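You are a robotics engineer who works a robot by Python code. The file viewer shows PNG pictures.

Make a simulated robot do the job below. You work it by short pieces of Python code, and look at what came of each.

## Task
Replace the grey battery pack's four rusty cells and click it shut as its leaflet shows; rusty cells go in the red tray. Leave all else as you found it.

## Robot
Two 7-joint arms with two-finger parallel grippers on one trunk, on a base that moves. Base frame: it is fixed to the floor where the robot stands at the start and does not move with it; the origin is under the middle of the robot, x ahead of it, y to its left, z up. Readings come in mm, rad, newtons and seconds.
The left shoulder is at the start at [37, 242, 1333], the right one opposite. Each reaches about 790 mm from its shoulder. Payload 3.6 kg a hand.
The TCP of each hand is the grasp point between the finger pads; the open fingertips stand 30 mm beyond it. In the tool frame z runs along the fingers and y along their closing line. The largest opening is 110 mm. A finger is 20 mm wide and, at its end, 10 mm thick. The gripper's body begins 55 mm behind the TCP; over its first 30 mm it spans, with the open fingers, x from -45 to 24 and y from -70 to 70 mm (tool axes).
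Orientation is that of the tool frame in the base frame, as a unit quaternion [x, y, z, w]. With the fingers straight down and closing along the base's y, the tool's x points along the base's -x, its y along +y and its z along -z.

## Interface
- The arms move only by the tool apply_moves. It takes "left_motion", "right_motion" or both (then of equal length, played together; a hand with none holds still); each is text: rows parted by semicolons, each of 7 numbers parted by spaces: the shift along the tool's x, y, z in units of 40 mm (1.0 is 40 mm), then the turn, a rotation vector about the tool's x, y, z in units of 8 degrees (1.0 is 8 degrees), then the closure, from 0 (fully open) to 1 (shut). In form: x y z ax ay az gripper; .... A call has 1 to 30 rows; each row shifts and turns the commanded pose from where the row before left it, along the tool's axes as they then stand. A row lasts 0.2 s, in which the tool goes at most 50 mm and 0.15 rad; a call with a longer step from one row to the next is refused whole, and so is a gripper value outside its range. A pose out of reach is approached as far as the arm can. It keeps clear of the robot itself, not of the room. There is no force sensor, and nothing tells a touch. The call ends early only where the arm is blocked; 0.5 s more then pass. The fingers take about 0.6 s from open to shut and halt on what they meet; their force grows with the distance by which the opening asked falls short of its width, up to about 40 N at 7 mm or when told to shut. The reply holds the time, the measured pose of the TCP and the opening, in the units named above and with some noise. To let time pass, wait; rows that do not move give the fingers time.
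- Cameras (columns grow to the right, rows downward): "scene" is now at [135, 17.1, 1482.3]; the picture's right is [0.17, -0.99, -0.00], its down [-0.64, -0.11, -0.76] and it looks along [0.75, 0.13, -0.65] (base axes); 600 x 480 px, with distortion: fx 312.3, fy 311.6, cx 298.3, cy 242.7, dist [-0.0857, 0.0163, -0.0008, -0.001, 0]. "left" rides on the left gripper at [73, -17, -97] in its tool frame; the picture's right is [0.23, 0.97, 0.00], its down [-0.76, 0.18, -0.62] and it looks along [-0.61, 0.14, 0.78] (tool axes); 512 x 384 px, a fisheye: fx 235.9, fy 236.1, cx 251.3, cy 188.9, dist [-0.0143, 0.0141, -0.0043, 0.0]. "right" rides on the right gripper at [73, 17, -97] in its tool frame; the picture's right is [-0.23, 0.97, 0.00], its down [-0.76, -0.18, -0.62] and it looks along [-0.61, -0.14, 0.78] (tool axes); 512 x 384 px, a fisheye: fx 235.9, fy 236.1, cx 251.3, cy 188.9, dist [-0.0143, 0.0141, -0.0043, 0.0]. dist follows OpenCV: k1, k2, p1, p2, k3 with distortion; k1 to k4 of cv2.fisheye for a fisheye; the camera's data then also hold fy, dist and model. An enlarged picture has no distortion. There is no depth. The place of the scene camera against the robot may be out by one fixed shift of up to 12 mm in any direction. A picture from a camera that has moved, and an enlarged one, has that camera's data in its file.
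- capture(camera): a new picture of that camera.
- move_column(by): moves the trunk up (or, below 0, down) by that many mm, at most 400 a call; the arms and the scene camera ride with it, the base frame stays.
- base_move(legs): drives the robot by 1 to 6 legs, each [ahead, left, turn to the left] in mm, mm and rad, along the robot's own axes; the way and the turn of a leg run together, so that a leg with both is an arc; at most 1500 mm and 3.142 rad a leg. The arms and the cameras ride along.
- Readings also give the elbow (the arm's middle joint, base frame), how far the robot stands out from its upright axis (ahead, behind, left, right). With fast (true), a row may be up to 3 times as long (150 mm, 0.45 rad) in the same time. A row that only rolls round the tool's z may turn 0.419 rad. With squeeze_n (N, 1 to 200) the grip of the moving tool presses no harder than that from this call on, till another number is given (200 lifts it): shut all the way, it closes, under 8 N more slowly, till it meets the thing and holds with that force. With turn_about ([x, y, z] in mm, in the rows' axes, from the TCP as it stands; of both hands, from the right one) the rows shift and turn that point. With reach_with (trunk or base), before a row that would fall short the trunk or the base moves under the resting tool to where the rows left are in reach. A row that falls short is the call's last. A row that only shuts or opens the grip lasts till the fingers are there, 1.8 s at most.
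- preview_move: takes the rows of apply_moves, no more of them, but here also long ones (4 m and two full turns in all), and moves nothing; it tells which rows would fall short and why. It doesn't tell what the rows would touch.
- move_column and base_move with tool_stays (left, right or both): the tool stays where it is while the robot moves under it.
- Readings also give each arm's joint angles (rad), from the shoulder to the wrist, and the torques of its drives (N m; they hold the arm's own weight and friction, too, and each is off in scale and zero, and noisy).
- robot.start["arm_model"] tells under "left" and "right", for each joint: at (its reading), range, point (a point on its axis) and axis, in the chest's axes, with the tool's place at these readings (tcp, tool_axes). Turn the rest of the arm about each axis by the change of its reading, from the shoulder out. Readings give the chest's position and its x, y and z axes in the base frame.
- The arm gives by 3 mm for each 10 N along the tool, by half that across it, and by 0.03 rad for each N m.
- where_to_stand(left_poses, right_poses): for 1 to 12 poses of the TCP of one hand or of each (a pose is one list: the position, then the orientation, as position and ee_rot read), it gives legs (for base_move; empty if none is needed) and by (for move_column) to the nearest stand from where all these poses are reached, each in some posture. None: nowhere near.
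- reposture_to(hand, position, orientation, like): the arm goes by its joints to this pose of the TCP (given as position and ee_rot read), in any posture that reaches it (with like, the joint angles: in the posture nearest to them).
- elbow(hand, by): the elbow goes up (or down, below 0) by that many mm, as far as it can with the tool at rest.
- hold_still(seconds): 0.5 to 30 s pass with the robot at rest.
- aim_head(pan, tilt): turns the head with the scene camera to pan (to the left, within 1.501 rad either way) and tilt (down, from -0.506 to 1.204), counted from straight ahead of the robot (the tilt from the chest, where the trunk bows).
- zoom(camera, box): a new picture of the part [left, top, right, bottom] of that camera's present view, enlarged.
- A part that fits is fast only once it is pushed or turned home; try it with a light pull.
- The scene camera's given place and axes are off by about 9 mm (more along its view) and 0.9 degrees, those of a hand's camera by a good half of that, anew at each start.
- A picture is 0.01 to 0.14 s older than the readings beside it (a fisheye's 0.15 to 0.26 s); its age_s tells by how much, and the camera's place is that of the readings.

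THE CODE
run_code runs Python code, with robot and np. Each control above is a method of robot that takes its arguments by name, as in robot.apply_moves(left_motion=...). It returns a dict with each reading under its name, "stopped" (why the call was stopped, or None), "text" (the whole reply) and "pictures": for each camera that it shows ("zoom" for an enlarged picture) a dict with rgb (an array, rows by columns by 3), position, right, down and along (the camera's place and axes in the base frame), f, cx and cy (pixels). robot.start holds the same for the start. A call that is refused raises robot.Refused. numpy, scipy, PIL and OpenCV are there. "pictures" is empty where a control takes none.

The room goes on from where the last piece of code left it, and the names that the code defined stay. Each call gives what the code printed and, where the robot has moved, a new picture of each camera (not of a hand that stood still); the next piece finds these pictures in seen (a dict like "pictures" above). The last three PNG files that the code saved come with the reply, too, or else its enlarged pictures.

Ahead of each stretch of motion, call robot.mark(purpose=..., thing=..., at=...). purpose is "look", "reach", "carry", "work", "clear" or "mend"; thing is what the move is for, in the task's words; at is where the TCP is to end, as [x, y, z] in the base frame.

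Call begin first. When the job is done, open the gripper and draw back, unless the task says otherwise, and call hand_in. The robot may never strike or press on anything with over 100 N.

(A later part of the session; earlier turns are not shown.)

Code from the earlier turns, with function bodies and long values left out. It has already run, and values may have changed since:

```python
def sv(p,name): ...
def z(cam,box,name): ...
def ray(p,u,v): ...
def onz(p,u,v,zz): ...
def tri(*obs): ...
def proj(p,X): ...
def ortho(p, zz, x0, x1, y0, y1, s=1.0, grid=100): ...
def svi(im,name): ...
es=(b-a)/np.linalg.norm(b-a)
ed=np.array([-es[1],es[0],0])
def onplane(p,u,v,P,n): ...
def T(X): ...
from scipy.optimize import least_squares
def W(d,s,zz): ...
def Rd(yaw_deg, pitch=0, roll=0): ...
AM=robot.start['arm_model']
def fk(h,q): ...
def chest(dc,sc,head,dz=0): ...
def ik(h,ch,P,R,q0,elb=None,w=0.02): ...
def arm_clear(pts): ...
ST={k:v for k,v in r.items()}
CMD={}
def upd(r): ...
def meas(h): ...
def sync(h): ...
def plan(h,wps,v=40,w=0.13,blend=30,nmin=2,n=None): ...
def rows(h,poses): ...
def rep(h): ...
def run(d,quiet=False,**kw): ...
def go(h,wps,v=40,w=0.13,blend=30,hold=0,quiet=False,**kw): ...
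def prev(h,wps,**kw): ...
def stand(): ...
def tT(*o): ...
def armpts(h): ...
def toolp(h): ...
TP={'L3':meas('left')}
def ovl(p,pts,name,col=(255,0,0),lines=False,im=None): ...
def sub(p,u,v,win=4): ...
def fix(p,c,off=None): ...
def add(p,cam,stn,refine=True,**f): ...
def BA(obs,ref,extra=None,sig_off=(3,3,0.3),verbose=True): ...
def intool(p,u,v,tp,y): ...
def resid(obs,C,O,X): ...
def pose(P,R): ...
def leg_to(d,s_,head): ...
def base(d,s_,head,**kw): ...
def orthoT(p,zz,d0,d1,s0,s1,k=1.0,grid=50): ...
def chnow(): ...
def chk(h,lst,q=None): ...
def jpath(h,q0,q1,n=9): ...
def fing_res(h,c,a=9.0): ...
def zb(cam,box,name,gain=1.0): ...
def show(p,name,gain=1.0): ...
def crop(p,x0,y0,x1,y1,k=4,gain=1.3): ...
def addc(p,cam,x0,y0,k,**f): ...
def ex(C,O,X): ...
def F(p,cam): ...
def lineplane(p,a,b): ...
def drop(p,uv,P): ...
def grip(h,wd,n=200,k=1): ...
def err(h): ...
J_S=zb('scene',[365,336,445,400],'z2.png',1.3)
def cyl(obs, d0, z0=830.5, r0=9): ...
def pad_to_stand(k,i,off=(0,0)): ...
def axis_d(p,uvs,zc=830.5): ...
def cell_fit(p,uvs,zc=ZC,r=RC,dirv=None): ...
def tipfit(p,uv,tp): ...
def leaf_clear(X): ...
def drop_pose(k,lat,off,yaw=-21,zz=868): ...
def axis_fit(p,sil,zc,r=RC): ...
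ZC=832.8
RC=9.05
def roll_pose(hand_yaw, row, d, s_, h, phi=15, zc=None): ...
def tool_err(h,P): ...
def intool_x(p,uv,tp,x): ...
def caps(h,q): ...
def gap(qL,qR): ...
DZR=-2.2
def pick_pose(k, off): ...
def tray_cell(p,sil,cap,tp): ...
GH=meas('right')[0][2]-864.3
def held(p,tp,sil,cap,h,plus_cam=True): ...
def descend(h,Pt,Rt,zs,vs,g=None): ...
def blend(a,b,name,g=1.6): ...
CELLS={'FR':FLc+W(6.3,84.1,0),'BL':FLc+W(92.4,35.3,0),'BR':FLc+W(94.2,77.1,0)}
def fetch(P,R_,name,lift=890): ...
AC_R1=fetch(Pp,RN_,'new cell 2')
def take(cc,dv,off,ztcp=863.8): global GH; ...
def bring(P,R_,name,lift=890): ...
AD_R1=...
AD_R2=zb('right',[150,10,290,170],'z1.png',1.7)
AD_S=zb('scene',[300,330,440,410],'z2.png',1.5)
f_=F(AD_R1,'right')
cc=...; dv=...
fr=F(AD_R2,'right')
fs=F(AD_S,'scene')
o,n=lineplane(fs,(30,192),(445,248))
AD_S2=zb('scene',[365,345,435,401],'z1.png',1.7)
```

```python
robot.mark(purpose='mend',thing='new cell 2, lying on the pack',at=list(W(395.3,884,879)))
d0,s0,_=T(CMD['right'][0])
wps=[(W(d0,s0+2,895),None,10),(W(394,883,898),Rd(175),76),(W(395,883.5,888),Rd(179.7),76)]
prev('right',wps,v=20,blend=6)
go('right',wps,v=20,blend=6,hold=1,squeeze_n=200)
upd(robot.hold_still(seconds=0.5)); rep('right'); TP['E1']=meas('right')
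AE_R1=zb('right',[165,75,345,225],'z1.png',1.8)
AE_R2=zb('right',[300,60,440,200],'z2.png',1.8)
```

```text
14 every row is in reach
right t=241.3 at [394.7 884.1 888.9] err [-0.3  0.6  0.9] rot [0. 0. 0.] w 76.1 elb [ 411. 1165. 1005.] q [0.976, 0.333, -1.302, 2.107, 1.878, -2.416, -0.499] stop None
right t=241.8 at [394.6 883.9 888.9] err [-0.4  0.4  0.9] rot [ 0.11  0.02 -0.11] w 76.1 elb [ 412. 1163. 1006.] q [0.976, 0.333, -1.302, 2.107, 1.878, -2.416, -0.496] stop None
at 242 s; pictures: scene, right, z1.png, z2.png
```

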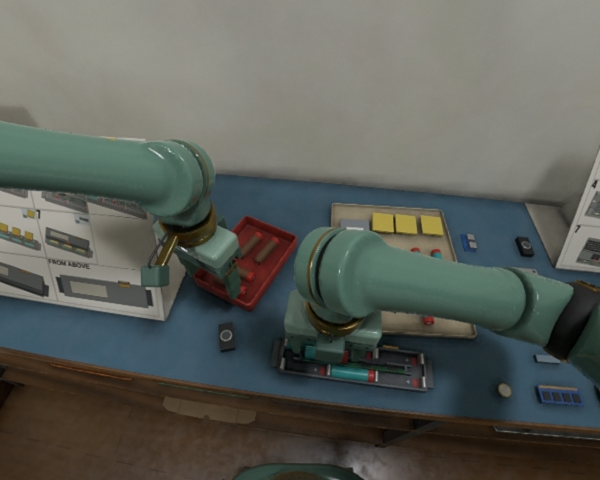

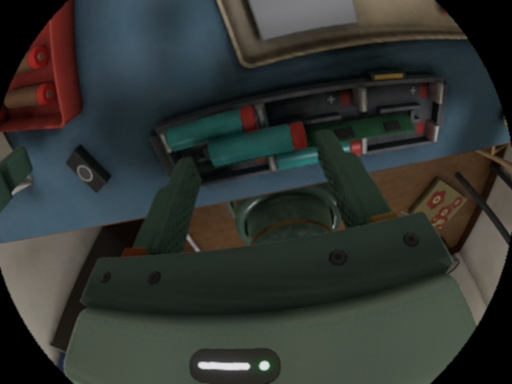

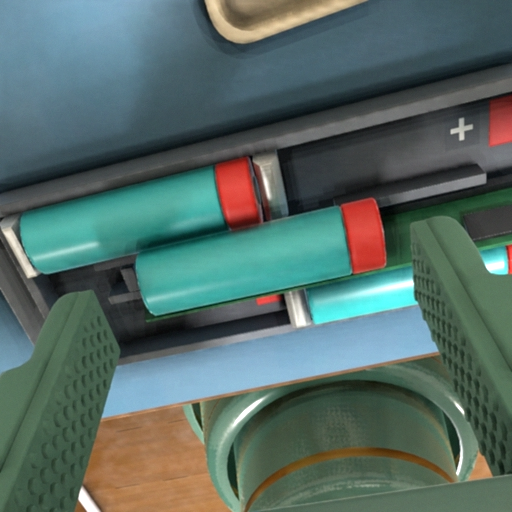

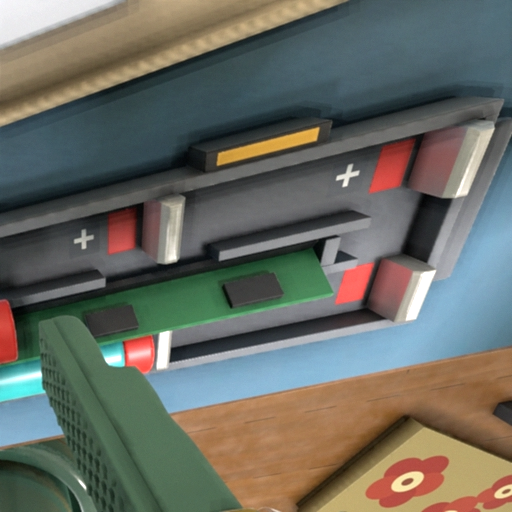

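```python
fe1=F(AE_R1,'right');fe2=F(AE_R2,'right');fs2=F(AD_S2,'scene');fd=F(AD_R1,'right')
print('board TR',tT((fe2,333,293),(fs2,343,235)),'BR',tT((fe2,315,249),(fs2,322,206)),'TL',tT((fe1,146,320),(F(AD_R2,'right'),331,421)))
print('stop top',tT((fe2,333,239),(fs2,339,183)),'rail end',tT((fe2,369,223),(fs2,383,186)),'post',tT((fe2,428,270),(fs2,490,270)))
def cyl2(obs,d0,z0):
    def f(x):
        e=[]
        for p,u,v in obs:
            o,d_=ray(p,u,v);n=np.cross(d_,es+ed*x[2]);n/=np.linalg.norm(n); e.append(abs((W(x[0],880,x[1])-o)@n)-RC)
        return np.r_[e,x[2]*5]
    r_=least_squares(f,[d0,z0,0]);return r_.x.round(3),r_.fun.round(2)
print('lying',cyl2([(fe1,145,254),(fe1,338,206),(fe1,160,314),(fe1,350,274),(fd,28,80),(fd,128,330),(fd,116,55),(fd,196,310)],395,842))
print('LF',cyl2([(fe1,25,212),(fe1,212,166),(fe1,45,274),(fe1,130,253),(fd,46,238),(fd,127,415),(fd,180,395)],409.7,830.6))
print('ends',T(onz(fe1,137,275,846)),T(onz(fe1,384,235,846)),'cap',T(onz(fe1,349,245,850)),'ridge',T(onz(fe1,272,185,835.6)),T(onz(fe2,173,230,835.6)),T(onz(fe1,299,310,835.6)))
```

```text
board TR (array([ 383.1, 1007.1,  840. ]), [0.6, 0.6]) BR (array([ 391.9, 1007.2,  827.8]), [0.9, 0.9]) TL (array([381.7, 846.8, 840.2]), [0.2, 0.2])
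stop top (array([ 395.5, 1009.4,  831.3]), [0.5, 0.5]) rail end (array([ 397. , 1018.8,  829.7]), [1.0, 1.0]) post (array([ 381.9, 1035.3,  835.9]), [0.4, 0.4])
lying (array([394.68, 843.53,   0.01]), array([-0.81, -0.06, -0.5 , -0.26, -0.17,  0.16,  0.  , -0.15,  0.05]))
LF (array([409.17, 832.35,   0.  ]), array([-0.37, -0.33, -0.06, -0.51,  0.1 , -0.31, -0.36,  0.01]))
ends [399.18 851.06 846.  ] [395.4  916.59 846.  ] cap [396.78 907.23 850.  ] ridge [410.94 890.92 835.6 ] [410.54 963.09 835.6 ] [371.56 891.02 835.6 ]
at 242 s; pictures: none, as the robot has not moved
```

```python
e=err('right')
go('right',[(W(394.7,883.9,879)-e,None,72)],v=4,hold=1)
grip('right',0,20); zg=meas('right')[0][2]
if 61<ST['right_gripper_width']<66:
    robot.mark(purpose='carry',thing='new cell 2',at=list(W(409.8,927,873)))
    p_,Rq,g=CMD['right']
    go('right',[(p_+[0,0,8],),(W(409.8,927,887)-e,),(W(409.8,927,883)-e,)],v=10,blend=3,hold=1)
upd(robot.hold_still(seconds=0.5)); rep('right'); TP['E2']=meas('right')
AF_R1=zb('right',[165,75,345,225],'z1.png',1.8)
AF_R2=zb('right',[290,60,430,200],'z2.png',1.8)
```

```text
right t=242.9 at [394.6 883.1 879.7] err [-0.5 -0.4  1.6] rot [-0.02  0.11  0.  ] w 72.0 elb [ 404. 1162.  998.] q [0.941, 0.332, -1.297, 2.091, 1.834, -2.405, -0.531] stop None
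right t=243.7 at [394.9 884.2 879.8] err [-0.3  0.8  1.7] rot [ 0.07  0.25 -0.11] w 64.0 elb [ 407. 1164. 1001.] q [0.942, 0.333, -1.295, 2.091, 1.838, -2.403, -0.534] stop None
right t=245.5 at [410.9 926.2 884.9] err [ 0.7 -0.4  2.8] rot [-0.04  0.23 -0.11] w 64.0 elb [ 396. 1207. 1005.] q [0.911, 0.469, -1.22, 2.162, 1.854, -2.398, -0.62] stop None
right t=246.0 at [410.7 926.1 885. ] err [ 0.5 -0.4  2.9] rot [ 0.07  0.25 -0.11] w 64.0 elb [ 396. 1207. 1005.] q [0.913, 0.469, -1.222, 2.164, 1.854, -2.398, -0.62] stop None
at 246 s; pictures: scene, right, z1.png, z2.png
```

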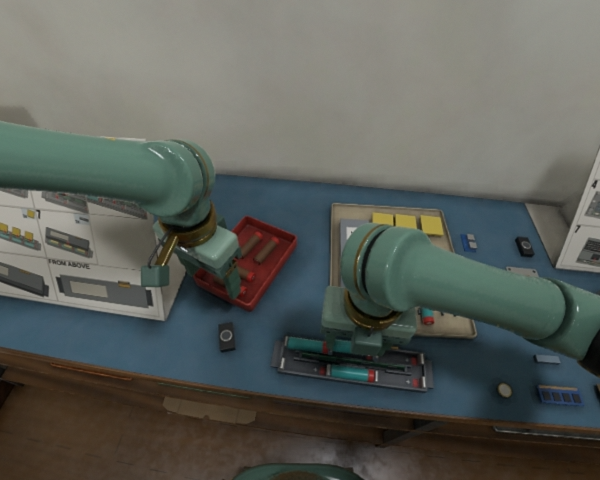

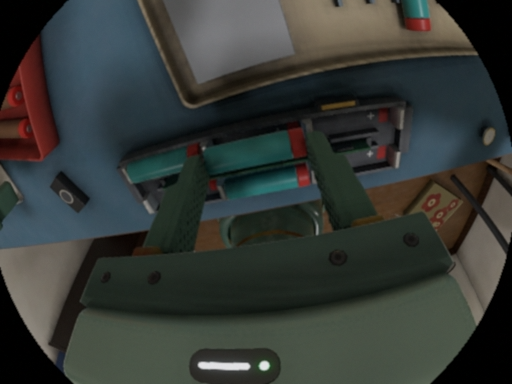

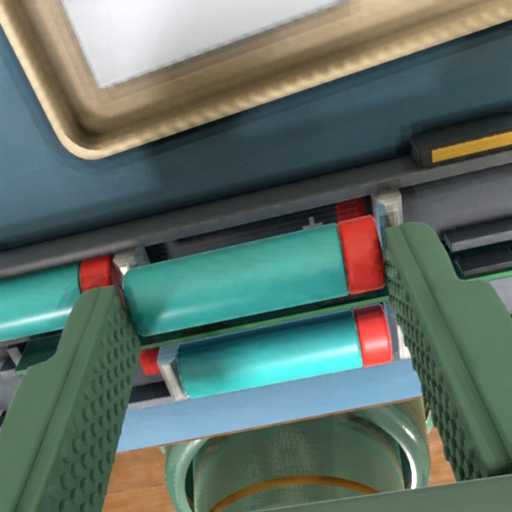

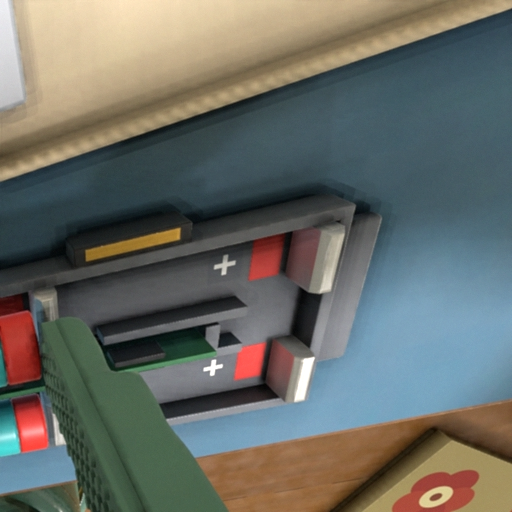

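```python
f1=F(AF_R1,'right');f2=F(AF_R2,'right')
AF_S=zb('scene',[365,345,435,401],'z1.png',1.7)
print('board top',T(onz(f2,217,355,840.3)),T(onz(f1,388,302,840.3)),T(onz(f1,140,347,840.3)),T(onz(f1,15,372,840.3)))
print('far wall outer top',[T(onz(f_,*uv,831.6)).round(1) for f_,uv in ((f1,(5,272)),(f1,(370,180)),(f2,(353,209)))])
zc=TP['E2'][0][2]-zg+843.5
c,dv,res=axis_fit(f1,[((130,268),(335,222)),((142,337),(346,295))],zc);print(T(c),T(dv),res)
c2,dv2,res2=axis_fit(f1,[((2,281),(75,264)),((2,340),(55,329))],832.35);print('LF',T(c2),T(dv2),res2)
print('ends',T(onz(f1,121,285,zc+2)),T(onz(f1,380,240,zc+2)),'ridges',T(onz(f1,125,262,836.5)),T(onz(f1,393,210,836.5)),T(onz(f1,172,385,836.5)))
```

```text
board top [ 391.21 1007.56  840.3 ] [390.29 959.2  840.3 ] [391.74 887.21 840.3 ] [391.72 847.18 840.3 ]
far wall outer top [array([419.8, 855.6, 831.6]), array([422.2, 959. , 831.6]), array([ 420.7, 1040.8,  831.6])]
[411.04 920.95 848.7 ] [0. 1. 0.] [-0.19 -0.21  0.19  0.21]
LF [408.63 858.85 832.35] [0. 1. 0.] [-0.89 -0.79  0.88  0.8 ]
ends [417.84 893.11 850.7 ] [414.98 957.35 850.7 ] ridges [417.12 891.5  836.5 ] [415.07 963.25 836.5 ] [372.79 890.54 836.5 ]
at 246 s; pictures: z1.png
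```

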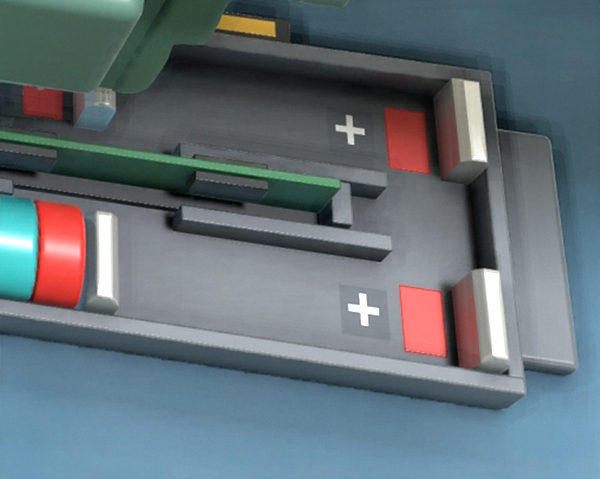

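```python
import inspect
upd(robot.hold_still(seconds=0.5))
rep('right')
p=z('right',[130,20,390,215],'a.png')
```

```text
right t=246.5 at [410.7 926.1 885. ] err [ 0.5 -0.4  2.9] rot [ 0.07  0.25 -0.11] w 64.0 elb [ 399. 1209. 1003.] q [0.913, 0.469, -1.222, 2.164, 1.855, -2.398, -0.62] stop None
at 247 s; pictures: scene, a.png
```

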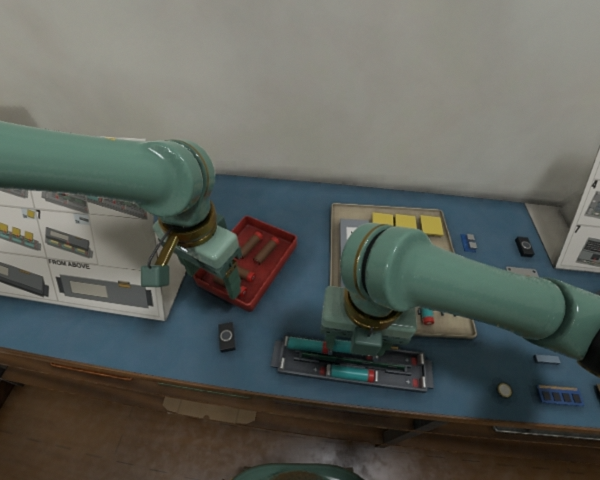

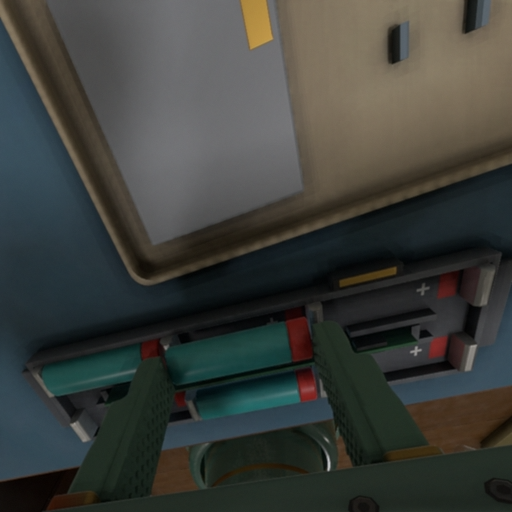

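```python
pr,Rr_,g=CMD['right']
Pt=pr+W(-2,1,0); Pt[2]=870.3
robot.mark(purpose='carry',thing='new cell into middle far bay',at=list(Pt))
go('right',[(Pt+[0,0,5],),(Pt,)],v=6,blend=2,hold=1)
upd(robot.hold_still(seconds=0.5)); rep('right')
p=zb('right',[170,60,330,200],'a.png',1.6)
p2=zb('scene',[270,320,440,410],'b.png',1.6)
```

```text
right t=247.8 at [408.4 927.5 871.5] err [ 0.2 -0.1  1.2] rot [ 0.07  0.25 -0.11] w 64.0 elb [ 390. 1210.  995.] q [0.869, 0.471, -1.215, 2.154, 1.799, -2.382, -0.656] stop None
right t=248.3 at [408.4 927.5 871.5] err [ 0.2 -0.1  1.2] rot [ 0.07  0.25 -0.11] w 64.0 elb [ 387. 1212.  995.] q [0.869, 0.471, -1.215, 2.154, 1.799, -2.384, -0.654] stop None
at 248 s; pictures: scene, right, a.png, b.png
```

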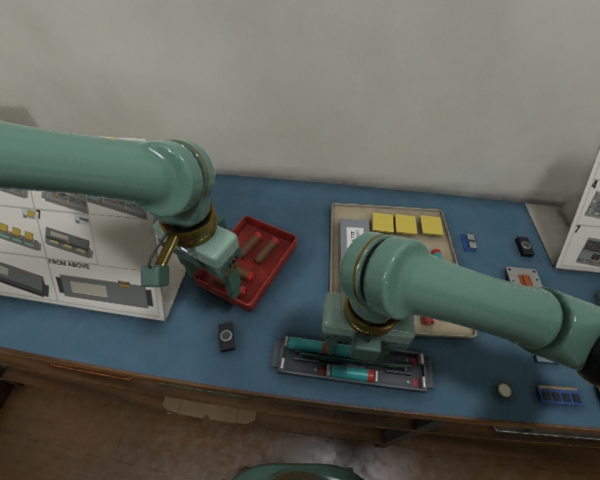

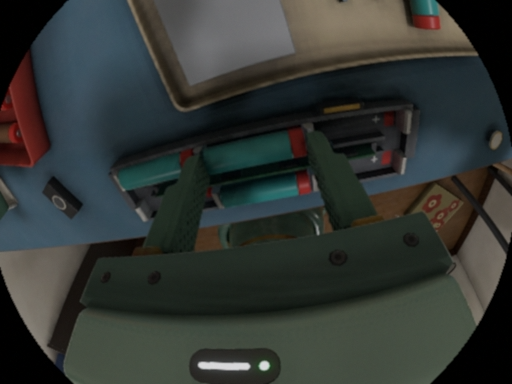

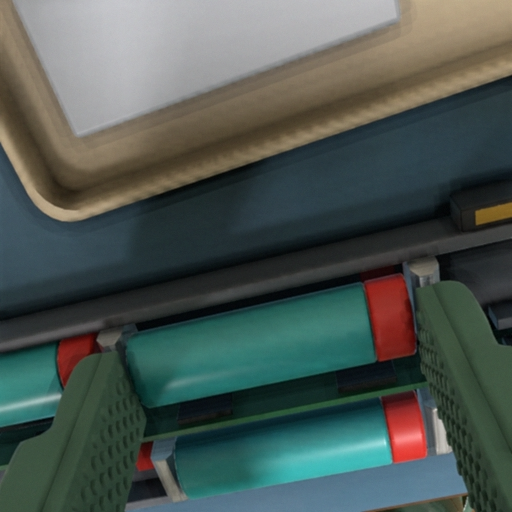

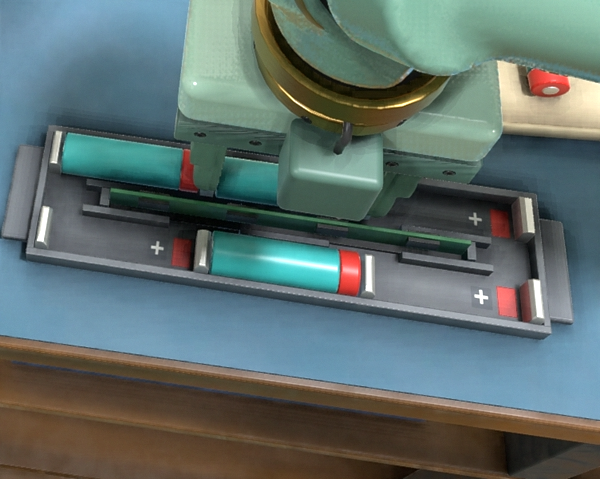

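```python
pr,Rr_,g=CMD['right']
robot.mark(purpose='clear',thing='new cell in middle far bay',at=list(pr+[0,0,30]))
run({'right':[(pr+[0,0,0.6],Rr_,71.)]*2},squeeze_n=20)
go('right',[(pr+[0,0,30],None,73)],v=20,hold=1)
upd(robot.hold_still(seconds=0.5)); rep('right')
p=zb('right',[140,50,380,230],'a.png',1.6); PA=p
p2=zb('scene',[270,320,440,410],'b.png',1.6)
p3=zb('scene',[370,200,490,340],'c.png',1.3)
```

```text
right t=249.1 at [407.1 929.2 872.3] err [-1.2  1.6  1.4] rot [-0.04  0.23 -0.11] w 71.0 elb [ 391. 1211.  996.] q [0.873, 0.473, -1.216, 2.157, 1.805, -2.384, -0.653] stop None
right t=250.3 at [408.6 928.4 901.5] err [0.4 0.8 1.2] rot [ 0.09  0.13 -0.11] w 73.1 elb [ 411. 1208. 1019.] q [0.988, 0.483, -1.25, 2.199, 1.927, -2.395, -0.564] stop None
right t=250.8 at [408.6 928.3 901.5] err [0.4 0.7 1.2] rot [ 0.09  0.13 -0.11] w 73.1 elb [ 411. 1208. 1019.] q [0.988, 0.483, -1.25, 2.199, 1.927, -2.395, -0.564] stop None
at 251 s; pictures: scene, right, a.png, b.png, c.png
```

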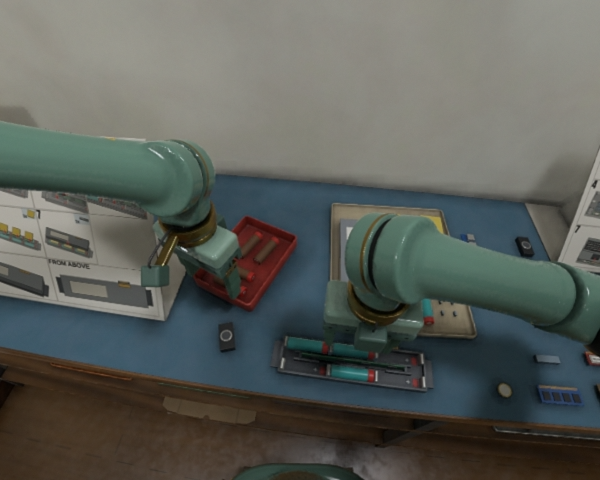

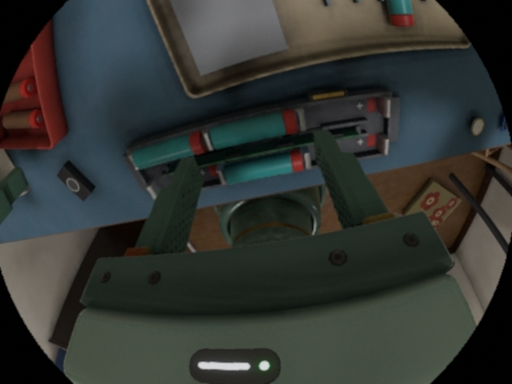

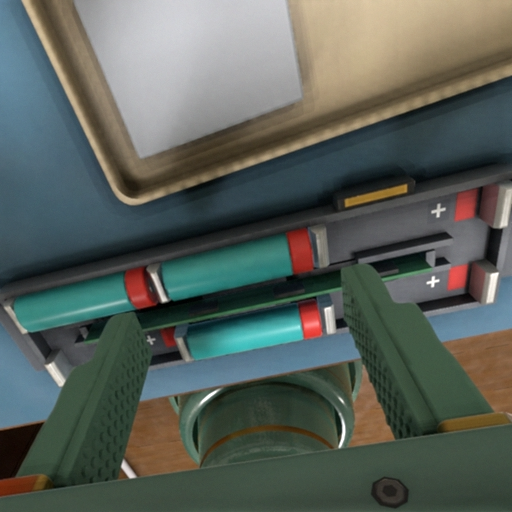

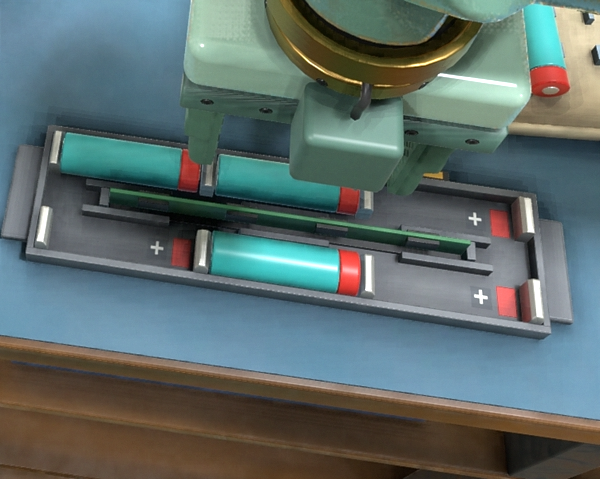

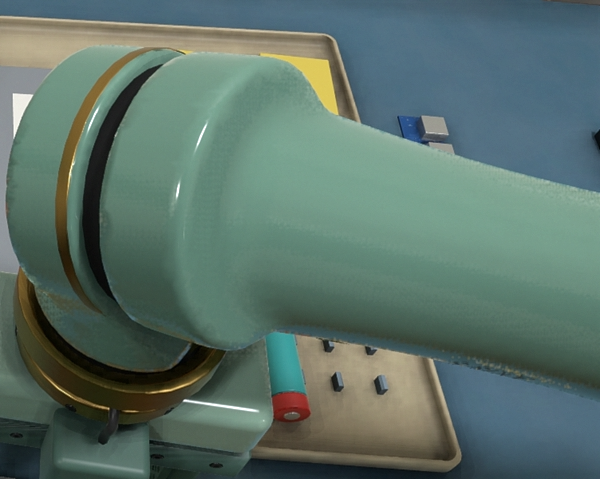

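```python
pz=zb('right',[330,0,490,120],'a.png',1.5)
f_=F(seen['right'],'right')
svi(np.clip(orthoT(F(pz,'right'),834,430,530,960,1120,k=5,grid=10)*1.5,0,255).astype('uint8'),'b.png')
print(CELLS, {k:T(v).round(1) for k,v in CELLS.items()})
```

```text
{'FR': array([ 886.84, -817.51,    0.  ]), 'BL': array([ 948.12, -739.8 ,    0.  ]), 'BR': array([ 965.58, -777.82,    0.  ])} {'FR': array([ 512.2, 1092. ,    0. ]), 'BL': array([ 598.3, 1043.2,    0. ]), 'BR': array([ 600.1, 1085. ,    0. ])}
at 251 s; pictures: a.png, b.png
```

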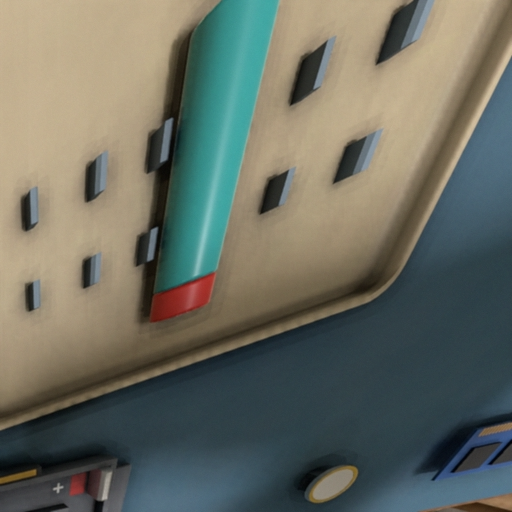

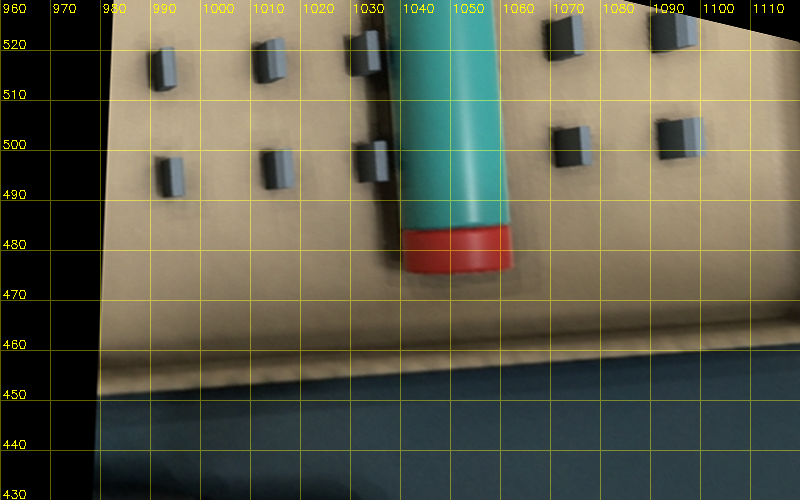

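```python
ch=chnow()
qs=chk('right',[(W(508.5,1048.6,900),Rd(137)),(W(508.5,1048.6,869),Rd(94.2)),(W(450,1020,900),Rd(137)),(W(409,1000.5,872),Rd(180)),(W(500,1020,900),Rd(137)),(W(598,1043,869),Rd(94.2)),(W(490,950,900),Rd(47)),(W(374.5,853.5,872),Rd(0)),(W(490,950,900),Rd(47)),(W(600,1085,869),Rd(94.2)),(W(490,1040,900),Rd(47)),(W(374.5,1000.5,872),Rd(0))])
print(AM['right']['range'])
qL=np.array(ST['left_joint angles'])
print([gap(qL,q) for q in qs])
```

```text
right [ 508. 1049.  900.] e 0.0 elb [ 375. 1303. 1051.] [ 0.92  0.81 -1.    2.04  1.86 -2.18 -0.45]
right [ 508. 1049.  869.] e 0.0 elb [ 369. 1302. 1041.] [ 0.88  0.8  -1.04  2.    1.74 -2.08  0.21]
right [ 450. 1020.  900.] e 0.0 elb [ 375. 1296. 1043.] [ 0.91  0.78 -1.09  2.23  1.86 -2.23 -0.2 ]
right [ 409. 1001.  872.] e 0.0 elb [ 358. 1281. 1009.] [ 0.78  0.71 -1.12  2.29  1.75 -2.29 -0.84]
right [ 500. 1020.  900.] e 0.0 elb [ 388. 1283. 1046.] [ 0.96  0.74 -1.06  2.05  1.87 -2.21 -0.35]
right [ 598. 1043.  869.] e 0.0 elb [ 404. 1257. 1044.] [ 1.    0.64 -1.    1.62  1.72 -2.06 -0.03]
right [490. 950. 900.] e 0.0 elb [ 430. 1232. 1067.] [ 1.16  0.58 -1.31  1.98  1.85 -2.09  1.34]
right [374. 854. 872.] e 0.0 elb [ 441. 1135. 1046.] [ 1.17  0.26 -1.57  2.04  1.74 -2.07  2.59]
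right [490. 950. 900.] e 0.0 elb [ 426. 1230. 1058.] [ 1.12  0.57 -1.26  1.98  1.85 -2.14  1.36]
right [ 600. 1085.  869.] e 0.0 elb [ 392. 1286. 1056.] [ 0.99  0.75 -1.01  1.63  1.74 -1.99 -0.13]
right [ 490. 1040.  900.] e 0.0 elb [ 387. 1310. 1079.] [ 1.07  0.86 -1.22  2.11  1.83 -2.02  1.15]
right [ 375. 1001.  872.] e 0.0 elb [ 383. 1289. 1046.] [ 0.98  0.77 -1.42  2.39  1.66 -2.07  2.39]
[[-1.15192, 2.96706], [-0.40143, 2.56563], [-2.56563, 2.56563], [0.03491, 2.51327], [-2.86234, 2.86234], [-2.86234, 2.86234], [-3.00197, 3.00197]]
[np.float64(233.81403456890513), np.float64(242.8507656764969), np.float64(200.64107296642175), np.float64(177.7725928717707), np.float64(204.34958478953985), np.float64(259.4202754380367), np.float64(131.9779339147399), np.float64(62.39047078142164), np.float64(131.97666511970766), np.float64(298.7682883707846), np.float64(221.74025536119535), np.float64(186.734583924702)]
at 251 s; pictures: none, as the robot has not moved
```

```python
RL=Rd(94.2)
def hover(d,s_,name,via=()):
    robot.mark(purpose='reach',thing=name,at=list(W(d,s_,869)))
    go('right',list(via)+[(W(d,s_,900),RL,75),(W(d,s_,880),)],v=34,w=0.14,blend=14,hold=1)
    upd(robot.hold_still(seconds=0.5)); rep('right'); TP['F']=meas('right')
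    p=zb('right',[165,60,335,200],'a.png',1.5)
    im=orthoT(F(p,'right'),834.3+DZR,d-55,d+55,s_-30,s_+30,k=7,grid=10)
    svi(np.clip(im*1.5,0,255).astype('uint8'),'b.png')
    return p
PH=hover(508.5,1048.6,'good cell taken out earlier')
```

```text
right t=254.0 at [ 507.6 1050.5  882.3] err [-0.9  1.9  2.3] rot [ 0.19 -0.12  0.1 ] w 74.2 elb [ 377. 1308. 1055.] q [0.942, 0.829, -1.082, 2.026, 1.78, -2.068, 0.239] stop None
right t=254.5 at [ 507.7 1050.6  882.3] err [-0.8  2.   2.3] rot [ 0.19 -0.12  0.16] w 74.2 elb [ 377. 1308. 1055.] q [0.942, 0.829, -1.082, 2.026, 1.78, -2.068, 0.239] stop None
at 255 s; pictures: scene, right, a.png, b.png
```

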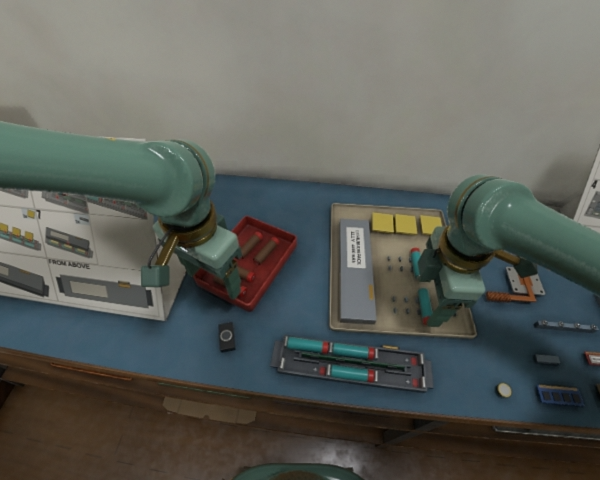

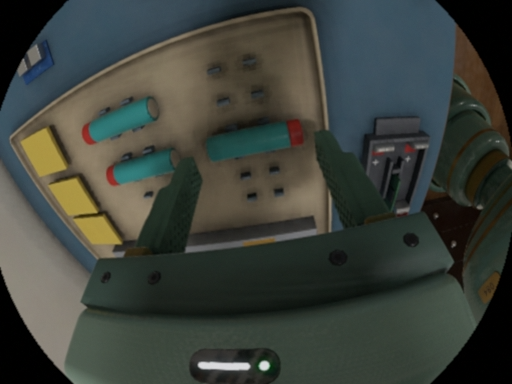

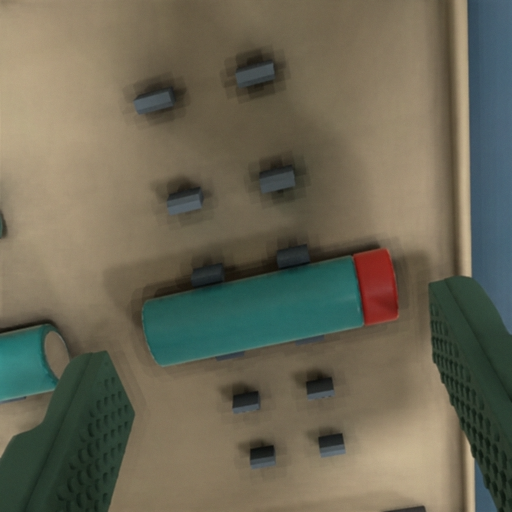

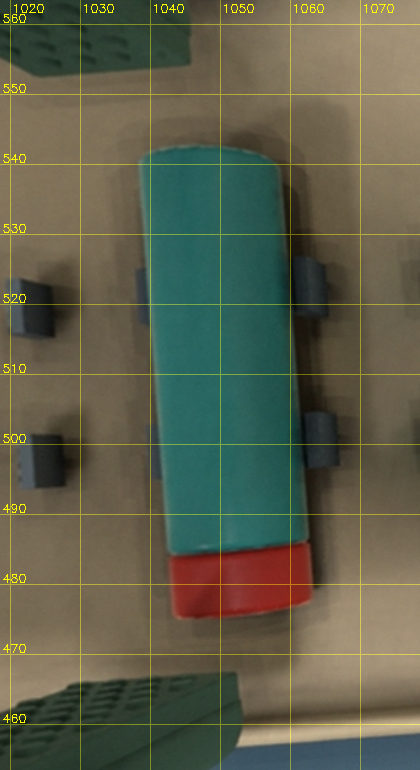

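```python
def take_len(d,s_,zt=868.8):
    Pq=W(d,s_,zt); pr,Rr_,g=CMD['right']; te=meas('right')[0]-Pq
    Pc=pr-te*[0.8,0.8,0]; Pc[2]=zt-1.6
    go('right',[(Pc,None,72)],v=8,hold=1)
    te=meas('right')[0]-Pq; print('before closing',T(te).round(1))
    Pc=Pc-te*[0.5,0.5,0.8]*(np.abs(te)>0.7)
    run({'right':[(Pc,Rr_,0.)]},squeeze_n=20)
    print('h',round(meas('right')[0][2]-864.3,1),T(meas('right')[0]-Pq).round(1))
take_len(508.6,1050.9)
upd(robot.hold_still(seconds=0.5))
p=zb('right',[165,60,335,200],'a.png',1.5)
```

```text
right t=255.4 at [ 509.2 1050.5  870. ] err [-0.   1.6  2.8] rot [ 0.1  -0.06  0.1 ] w 71.7 elb [ 372. 1308. 1049.] q [0.915, 0.819, -1.079, 2.0, 1.737, -2.04, 0.204] stop None
before closing [ 0.6 -0.4  1.2]
right t=256.2 at [ 509.2 1049.3  869.9] err [-0.1  0.4  3.7] rot [ 0.1  -0.06  0.1 ] w 64.1 elb [ 376. 1305. 1050.] q [0.913, 0.819, -1.079, 2.002, 1.733, -2.039, 0.204] stop None
h 5.6 [ 0.6 -1.6  1.1]
at 257 s; pictures: scene, right, a.png
```

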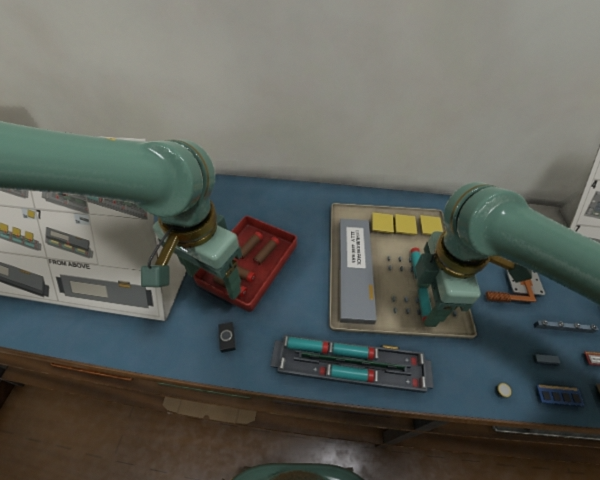

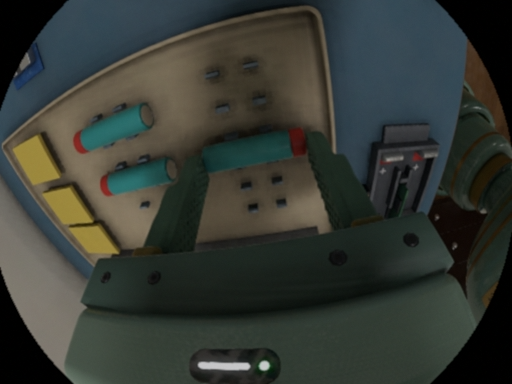

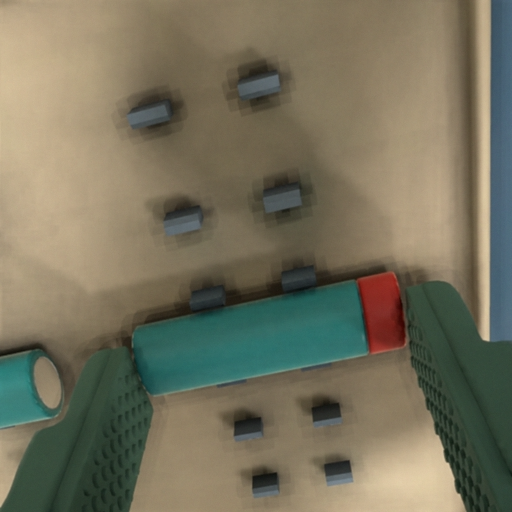

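```python
def bring_len(d,s_,R_,name,h=5.6,via=(),lift=897):
    P=W(d,s_,872)
    robot.mark(purpose='carry',thing=name,at=list(P))
    p0=CMD['right'][0]*[1,1,0]
    go('right',[(p0+[0,0,lift],)]+list(via)+[(W(d,s_,lift),R_),(W(d,s_,881),)],v=25,w=0.12,blend=10,hold=1)
    upd(robot.hold_still(seconds=0.5)); rep('right'); tp=TP['B']=meas('right')
    p=zb('right',[165,60,335,200],'a.png',1.6); f_=F(p,'right')
    zc=tp[0][2]-30-h+DZR
    a=orthoT(f_,zc,d-25,d+25,s_-55,s_+55,k=8,grid=5); b=orthoT(f_,837.8+DZR,d-25,d+25,s_-55,s_+55,k=8,grid=5)
    svi(np.clip(np.vstack([a,b])*1.7,0,255).astype('uint8'),'b.png')
    return p
PB=bring_len(407.2,1000.5,Rd(180),'good cell back into right far bay')
```

```text
right t=260.4 at [406.3 999.9 881.8] err [-0.9 -0.6  0.8] rot [-0.09 -0.13  0.17] w 64.1 elb [ 364. 1280. 1015.] q [0.812, 0.717, -1.122, 2.314, 1.806, -2.318, -0.791] stop None
right t=260.9 at [ 406.5 1000.2  881.8] err [-0.7 -0.3  0.8] rot [-0.2  -0.16  0.06] w 64.1 elb [ 364. 1280. 1015.] q [0.812, 0.717, -1.122, 2.314, 1.806, -2.318, -0.789] stop None
at 261 s; pictures: scene, right, a.png, b.png
```

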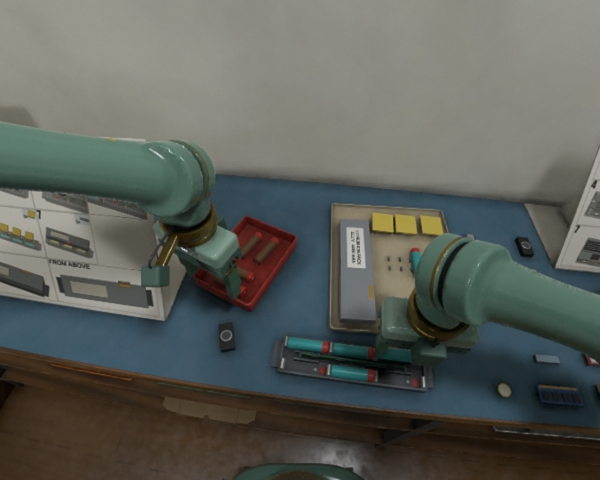

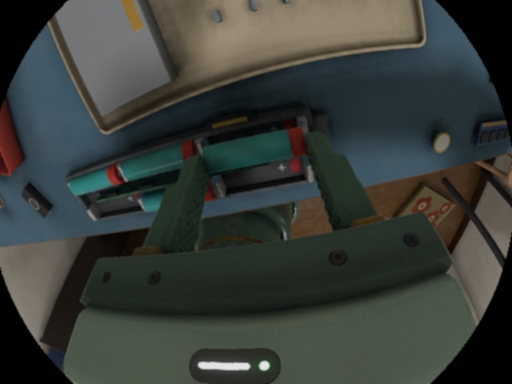

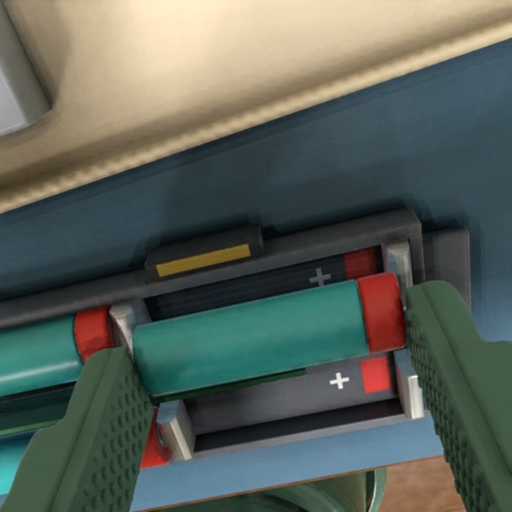

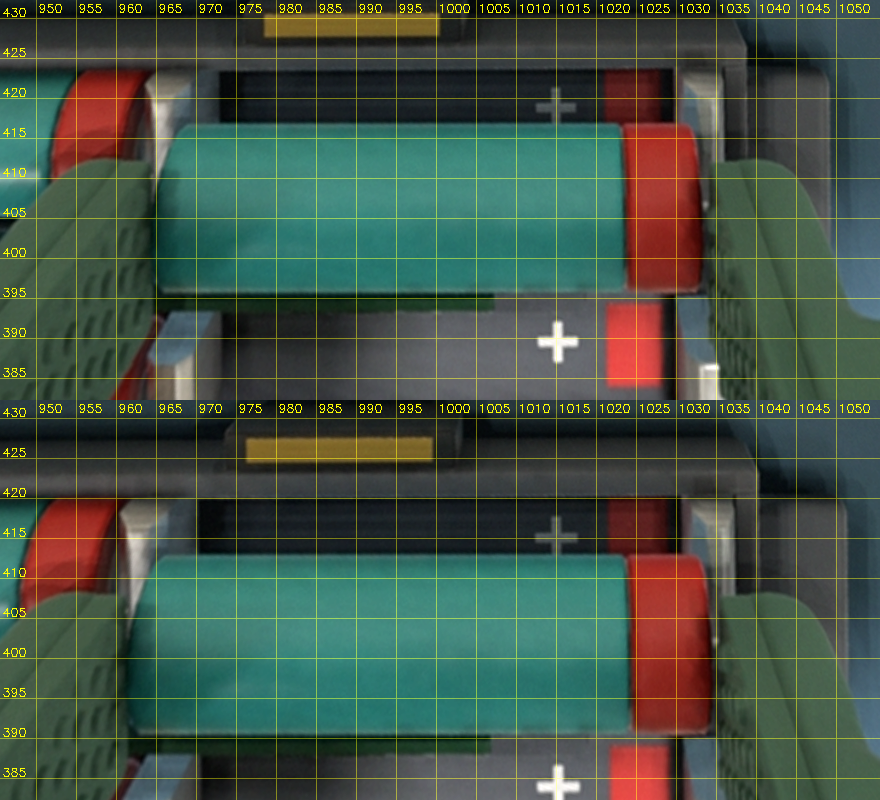

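```python
def lower_len(dd,ds,zc=870.6):
    pr,Rr_,g=CMD['right']; goal=meas('right')[0]+W(dd,ds,0)
    Pt=pr+W(dd,ds,0); Pt[2]=zc+5.5
    go('right',[(Pt,)],v=5,hold=1,quiet=True)
    e=(meas('right')[0]-goal)*[1,1,0]; print('off at the posts',T(e).round(1))
    Pt=Pt-e*0.7; Pt[2]=zc
    go('right',[(Pt,)],v=4,hold=1)
    print('off',T((meas('right')[0]-goal)*[1,1,0]).round(1))
    upd(robot.hold_still(seconds=0.5))
    zb('right',[170,60,330,200],'a.png',1.6); zb('scene',[270,320,440,410],'b.png',1.6)
lower_len(2.7,0.1)
```

```text
off at the posts [ 0.4  0.1 -0. ]
right t=262.3 at [ 409.4 1001.4  872. ] err [-0.3  0.9  1.4] rot [0.09 0.13 0.17] w 64.1 elb [ 358. 1281. 1008.] q [0.773, 0.714, -1.107, 2.29, 1.756, -2.293, -0.841] stop None
off [ 0.1  1.2 -0. ]
at 263 s; pictures: scene, right, a.png, b.png
```

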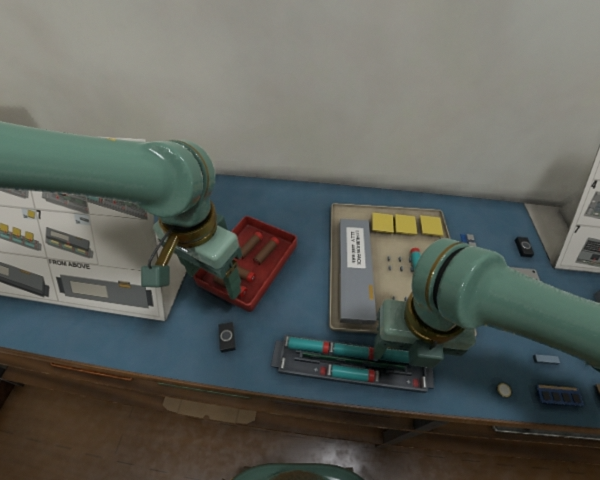

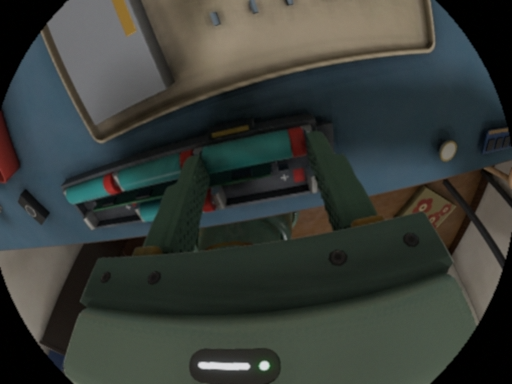

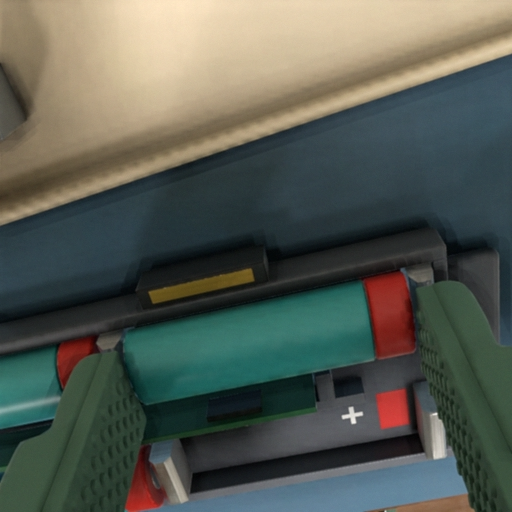

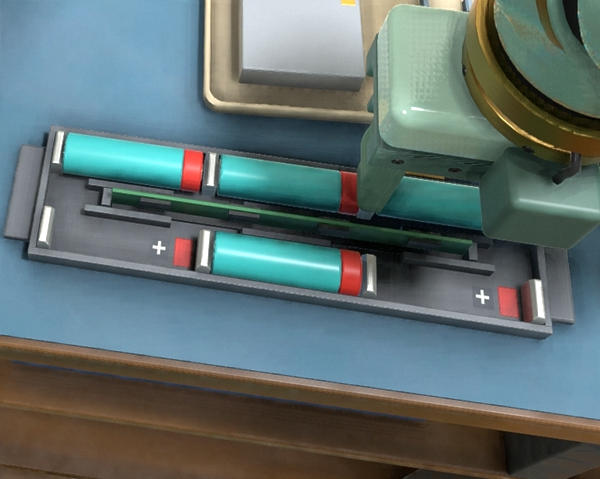

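```python
def let_go(name):
    pr,Rr_,g=CMD['right']
    robot.mark(purpose='clear',thing=name,at=list(pr+[0,0,28]))
    run({'right':[(pr+[0,0,0.6],Rr_,71.)]*2},squeeze_n=20,quiet=True)
    return pr+[0,0,28]
up=let_go('good cell in right far bay')
PH=hover(598.3,1042.5,'new cell',via=[(up,None,73)])
p2=zb('scene',[270,320,440,410],'c.png',1.6)
```

```text
right t=266.8 at [ 598.5 1043.2  880.3] err [0.2 0.7 0.3] rot [-0.16 -0.04  0.16] w 74.6 elb [ 411. 1262. 1052.] q [1.038, 0.66, -1.028, 1.632, 1.77, -2.079, -0.002] stop None
right t=267.3 at [ 598.2 1043.1  880.5] err [-0.1  0.6  0.5] rot [-0.06 -0.1   0.26] w 74.6 elb [ 411. 1262. 1052.] q [1.038, 0.66, -1.028, 1.635, 1.768, -2.079, -0.002] stop None
at 267 s; pictures: scene, right, a.png, b.png, c.png
```

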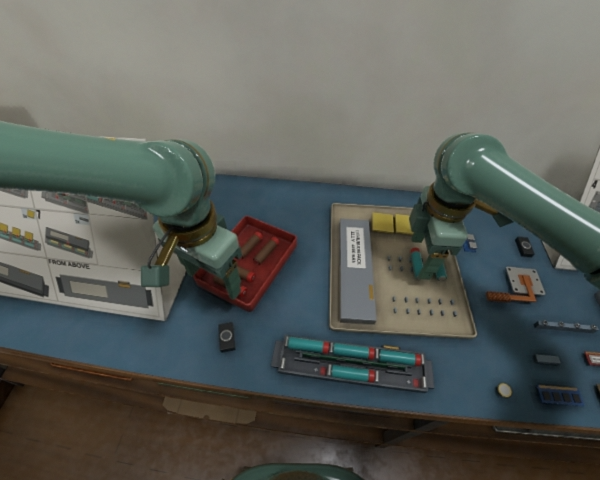

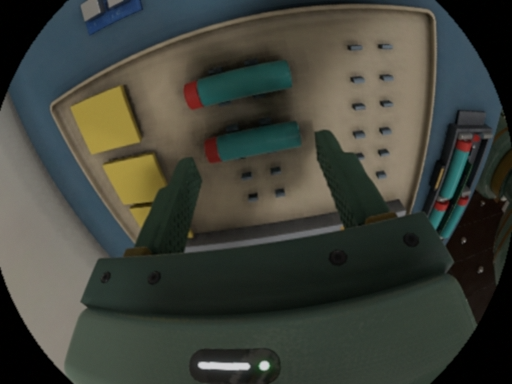

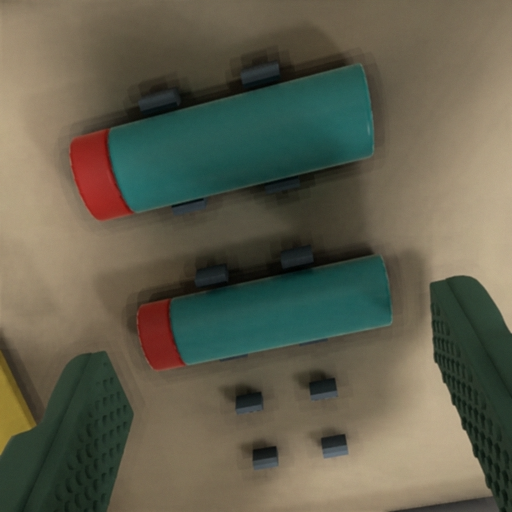

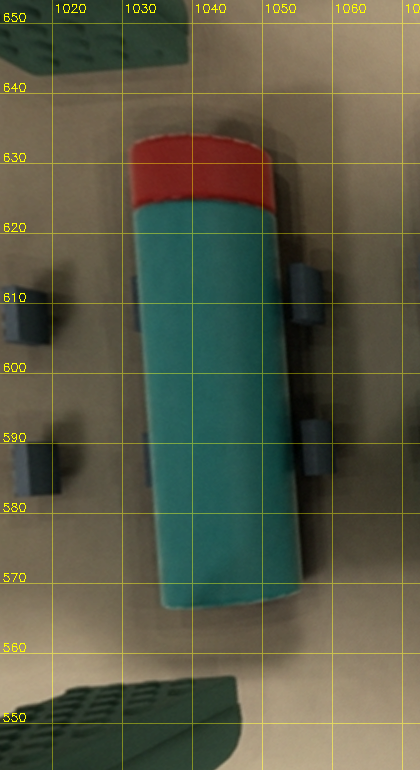

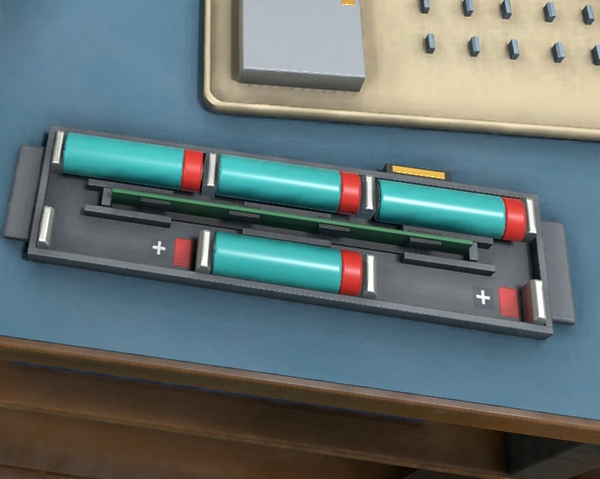

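```python
take_len(599.6,1043.5,868.6)
upd(robot.hold_still(seconds=0.5))
p=zb('right',[165,60,335,200],'a.png',1.5)
```

```text
right t=268.1 at [ 600.3 1043.4  869.8] err [0.9 0.5 2.8] rot [-0.1   0.06  0.41] w 72.8 elb [ 406. 1259. 1048.] q [1.016, 0.648, -1.025, 1.609, 1.728, -2.047, -0.037] stop None
before closing [ 0.7 -0.1  1.2]
right t=268.9 at [ 600.3 1043.5  869.4] err [0.9 0.6 3.4] rot [-0.16 -0.04  0.26] w 64.1 elb [ 406. 1259. 1048.] q [1.014, 0.648, -1.025, 1.606, 1.728, -2.047, -0.04] stop None
h 5.1 [ 0.7 -0.   0.8]
at 269 s; pictures: scene, right, a.png
```

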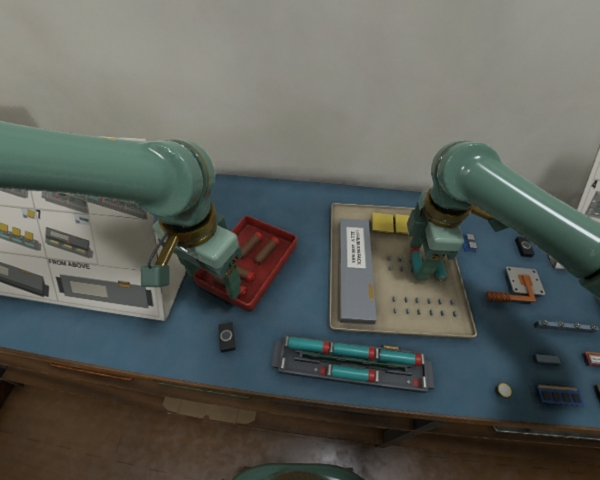

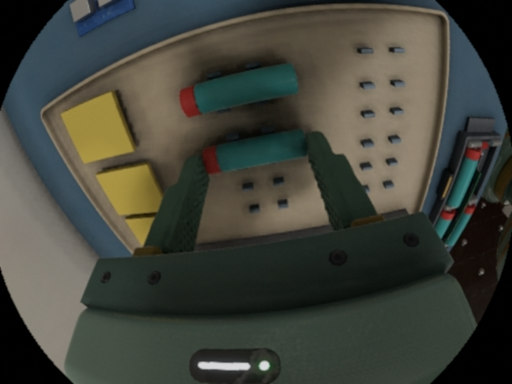

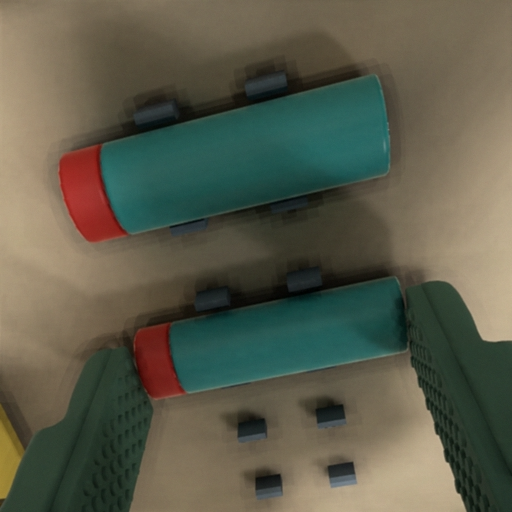

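```python
PB=bring_len(375,854,Rd(0),'new cell into left near bay',h=5.1,lift=902)
```

```text
right t=273.3 at [376.1 854.8 883.2] err [1.1 0.8 2.2] rot [ 0.09  0.13 -0.05] w 64.1 elb [ 451. 1136. 1060.] q [1.227, 0.265, -1.59, 2.066, 1.777, -2.039, 2.606] stop None
right t=273.8 at [376.1 855.  883.2] err [1.1 1.  2.2] rot [0.2  0.16 0.17] w 64.1 elb [ 451. 1136. 1060.] q [1.227, 0.265, -1.59, 2.066, 1.777, -2.039, 2.606] stop None
at 274 s; pictures: scene, right, a.png, b.png
```

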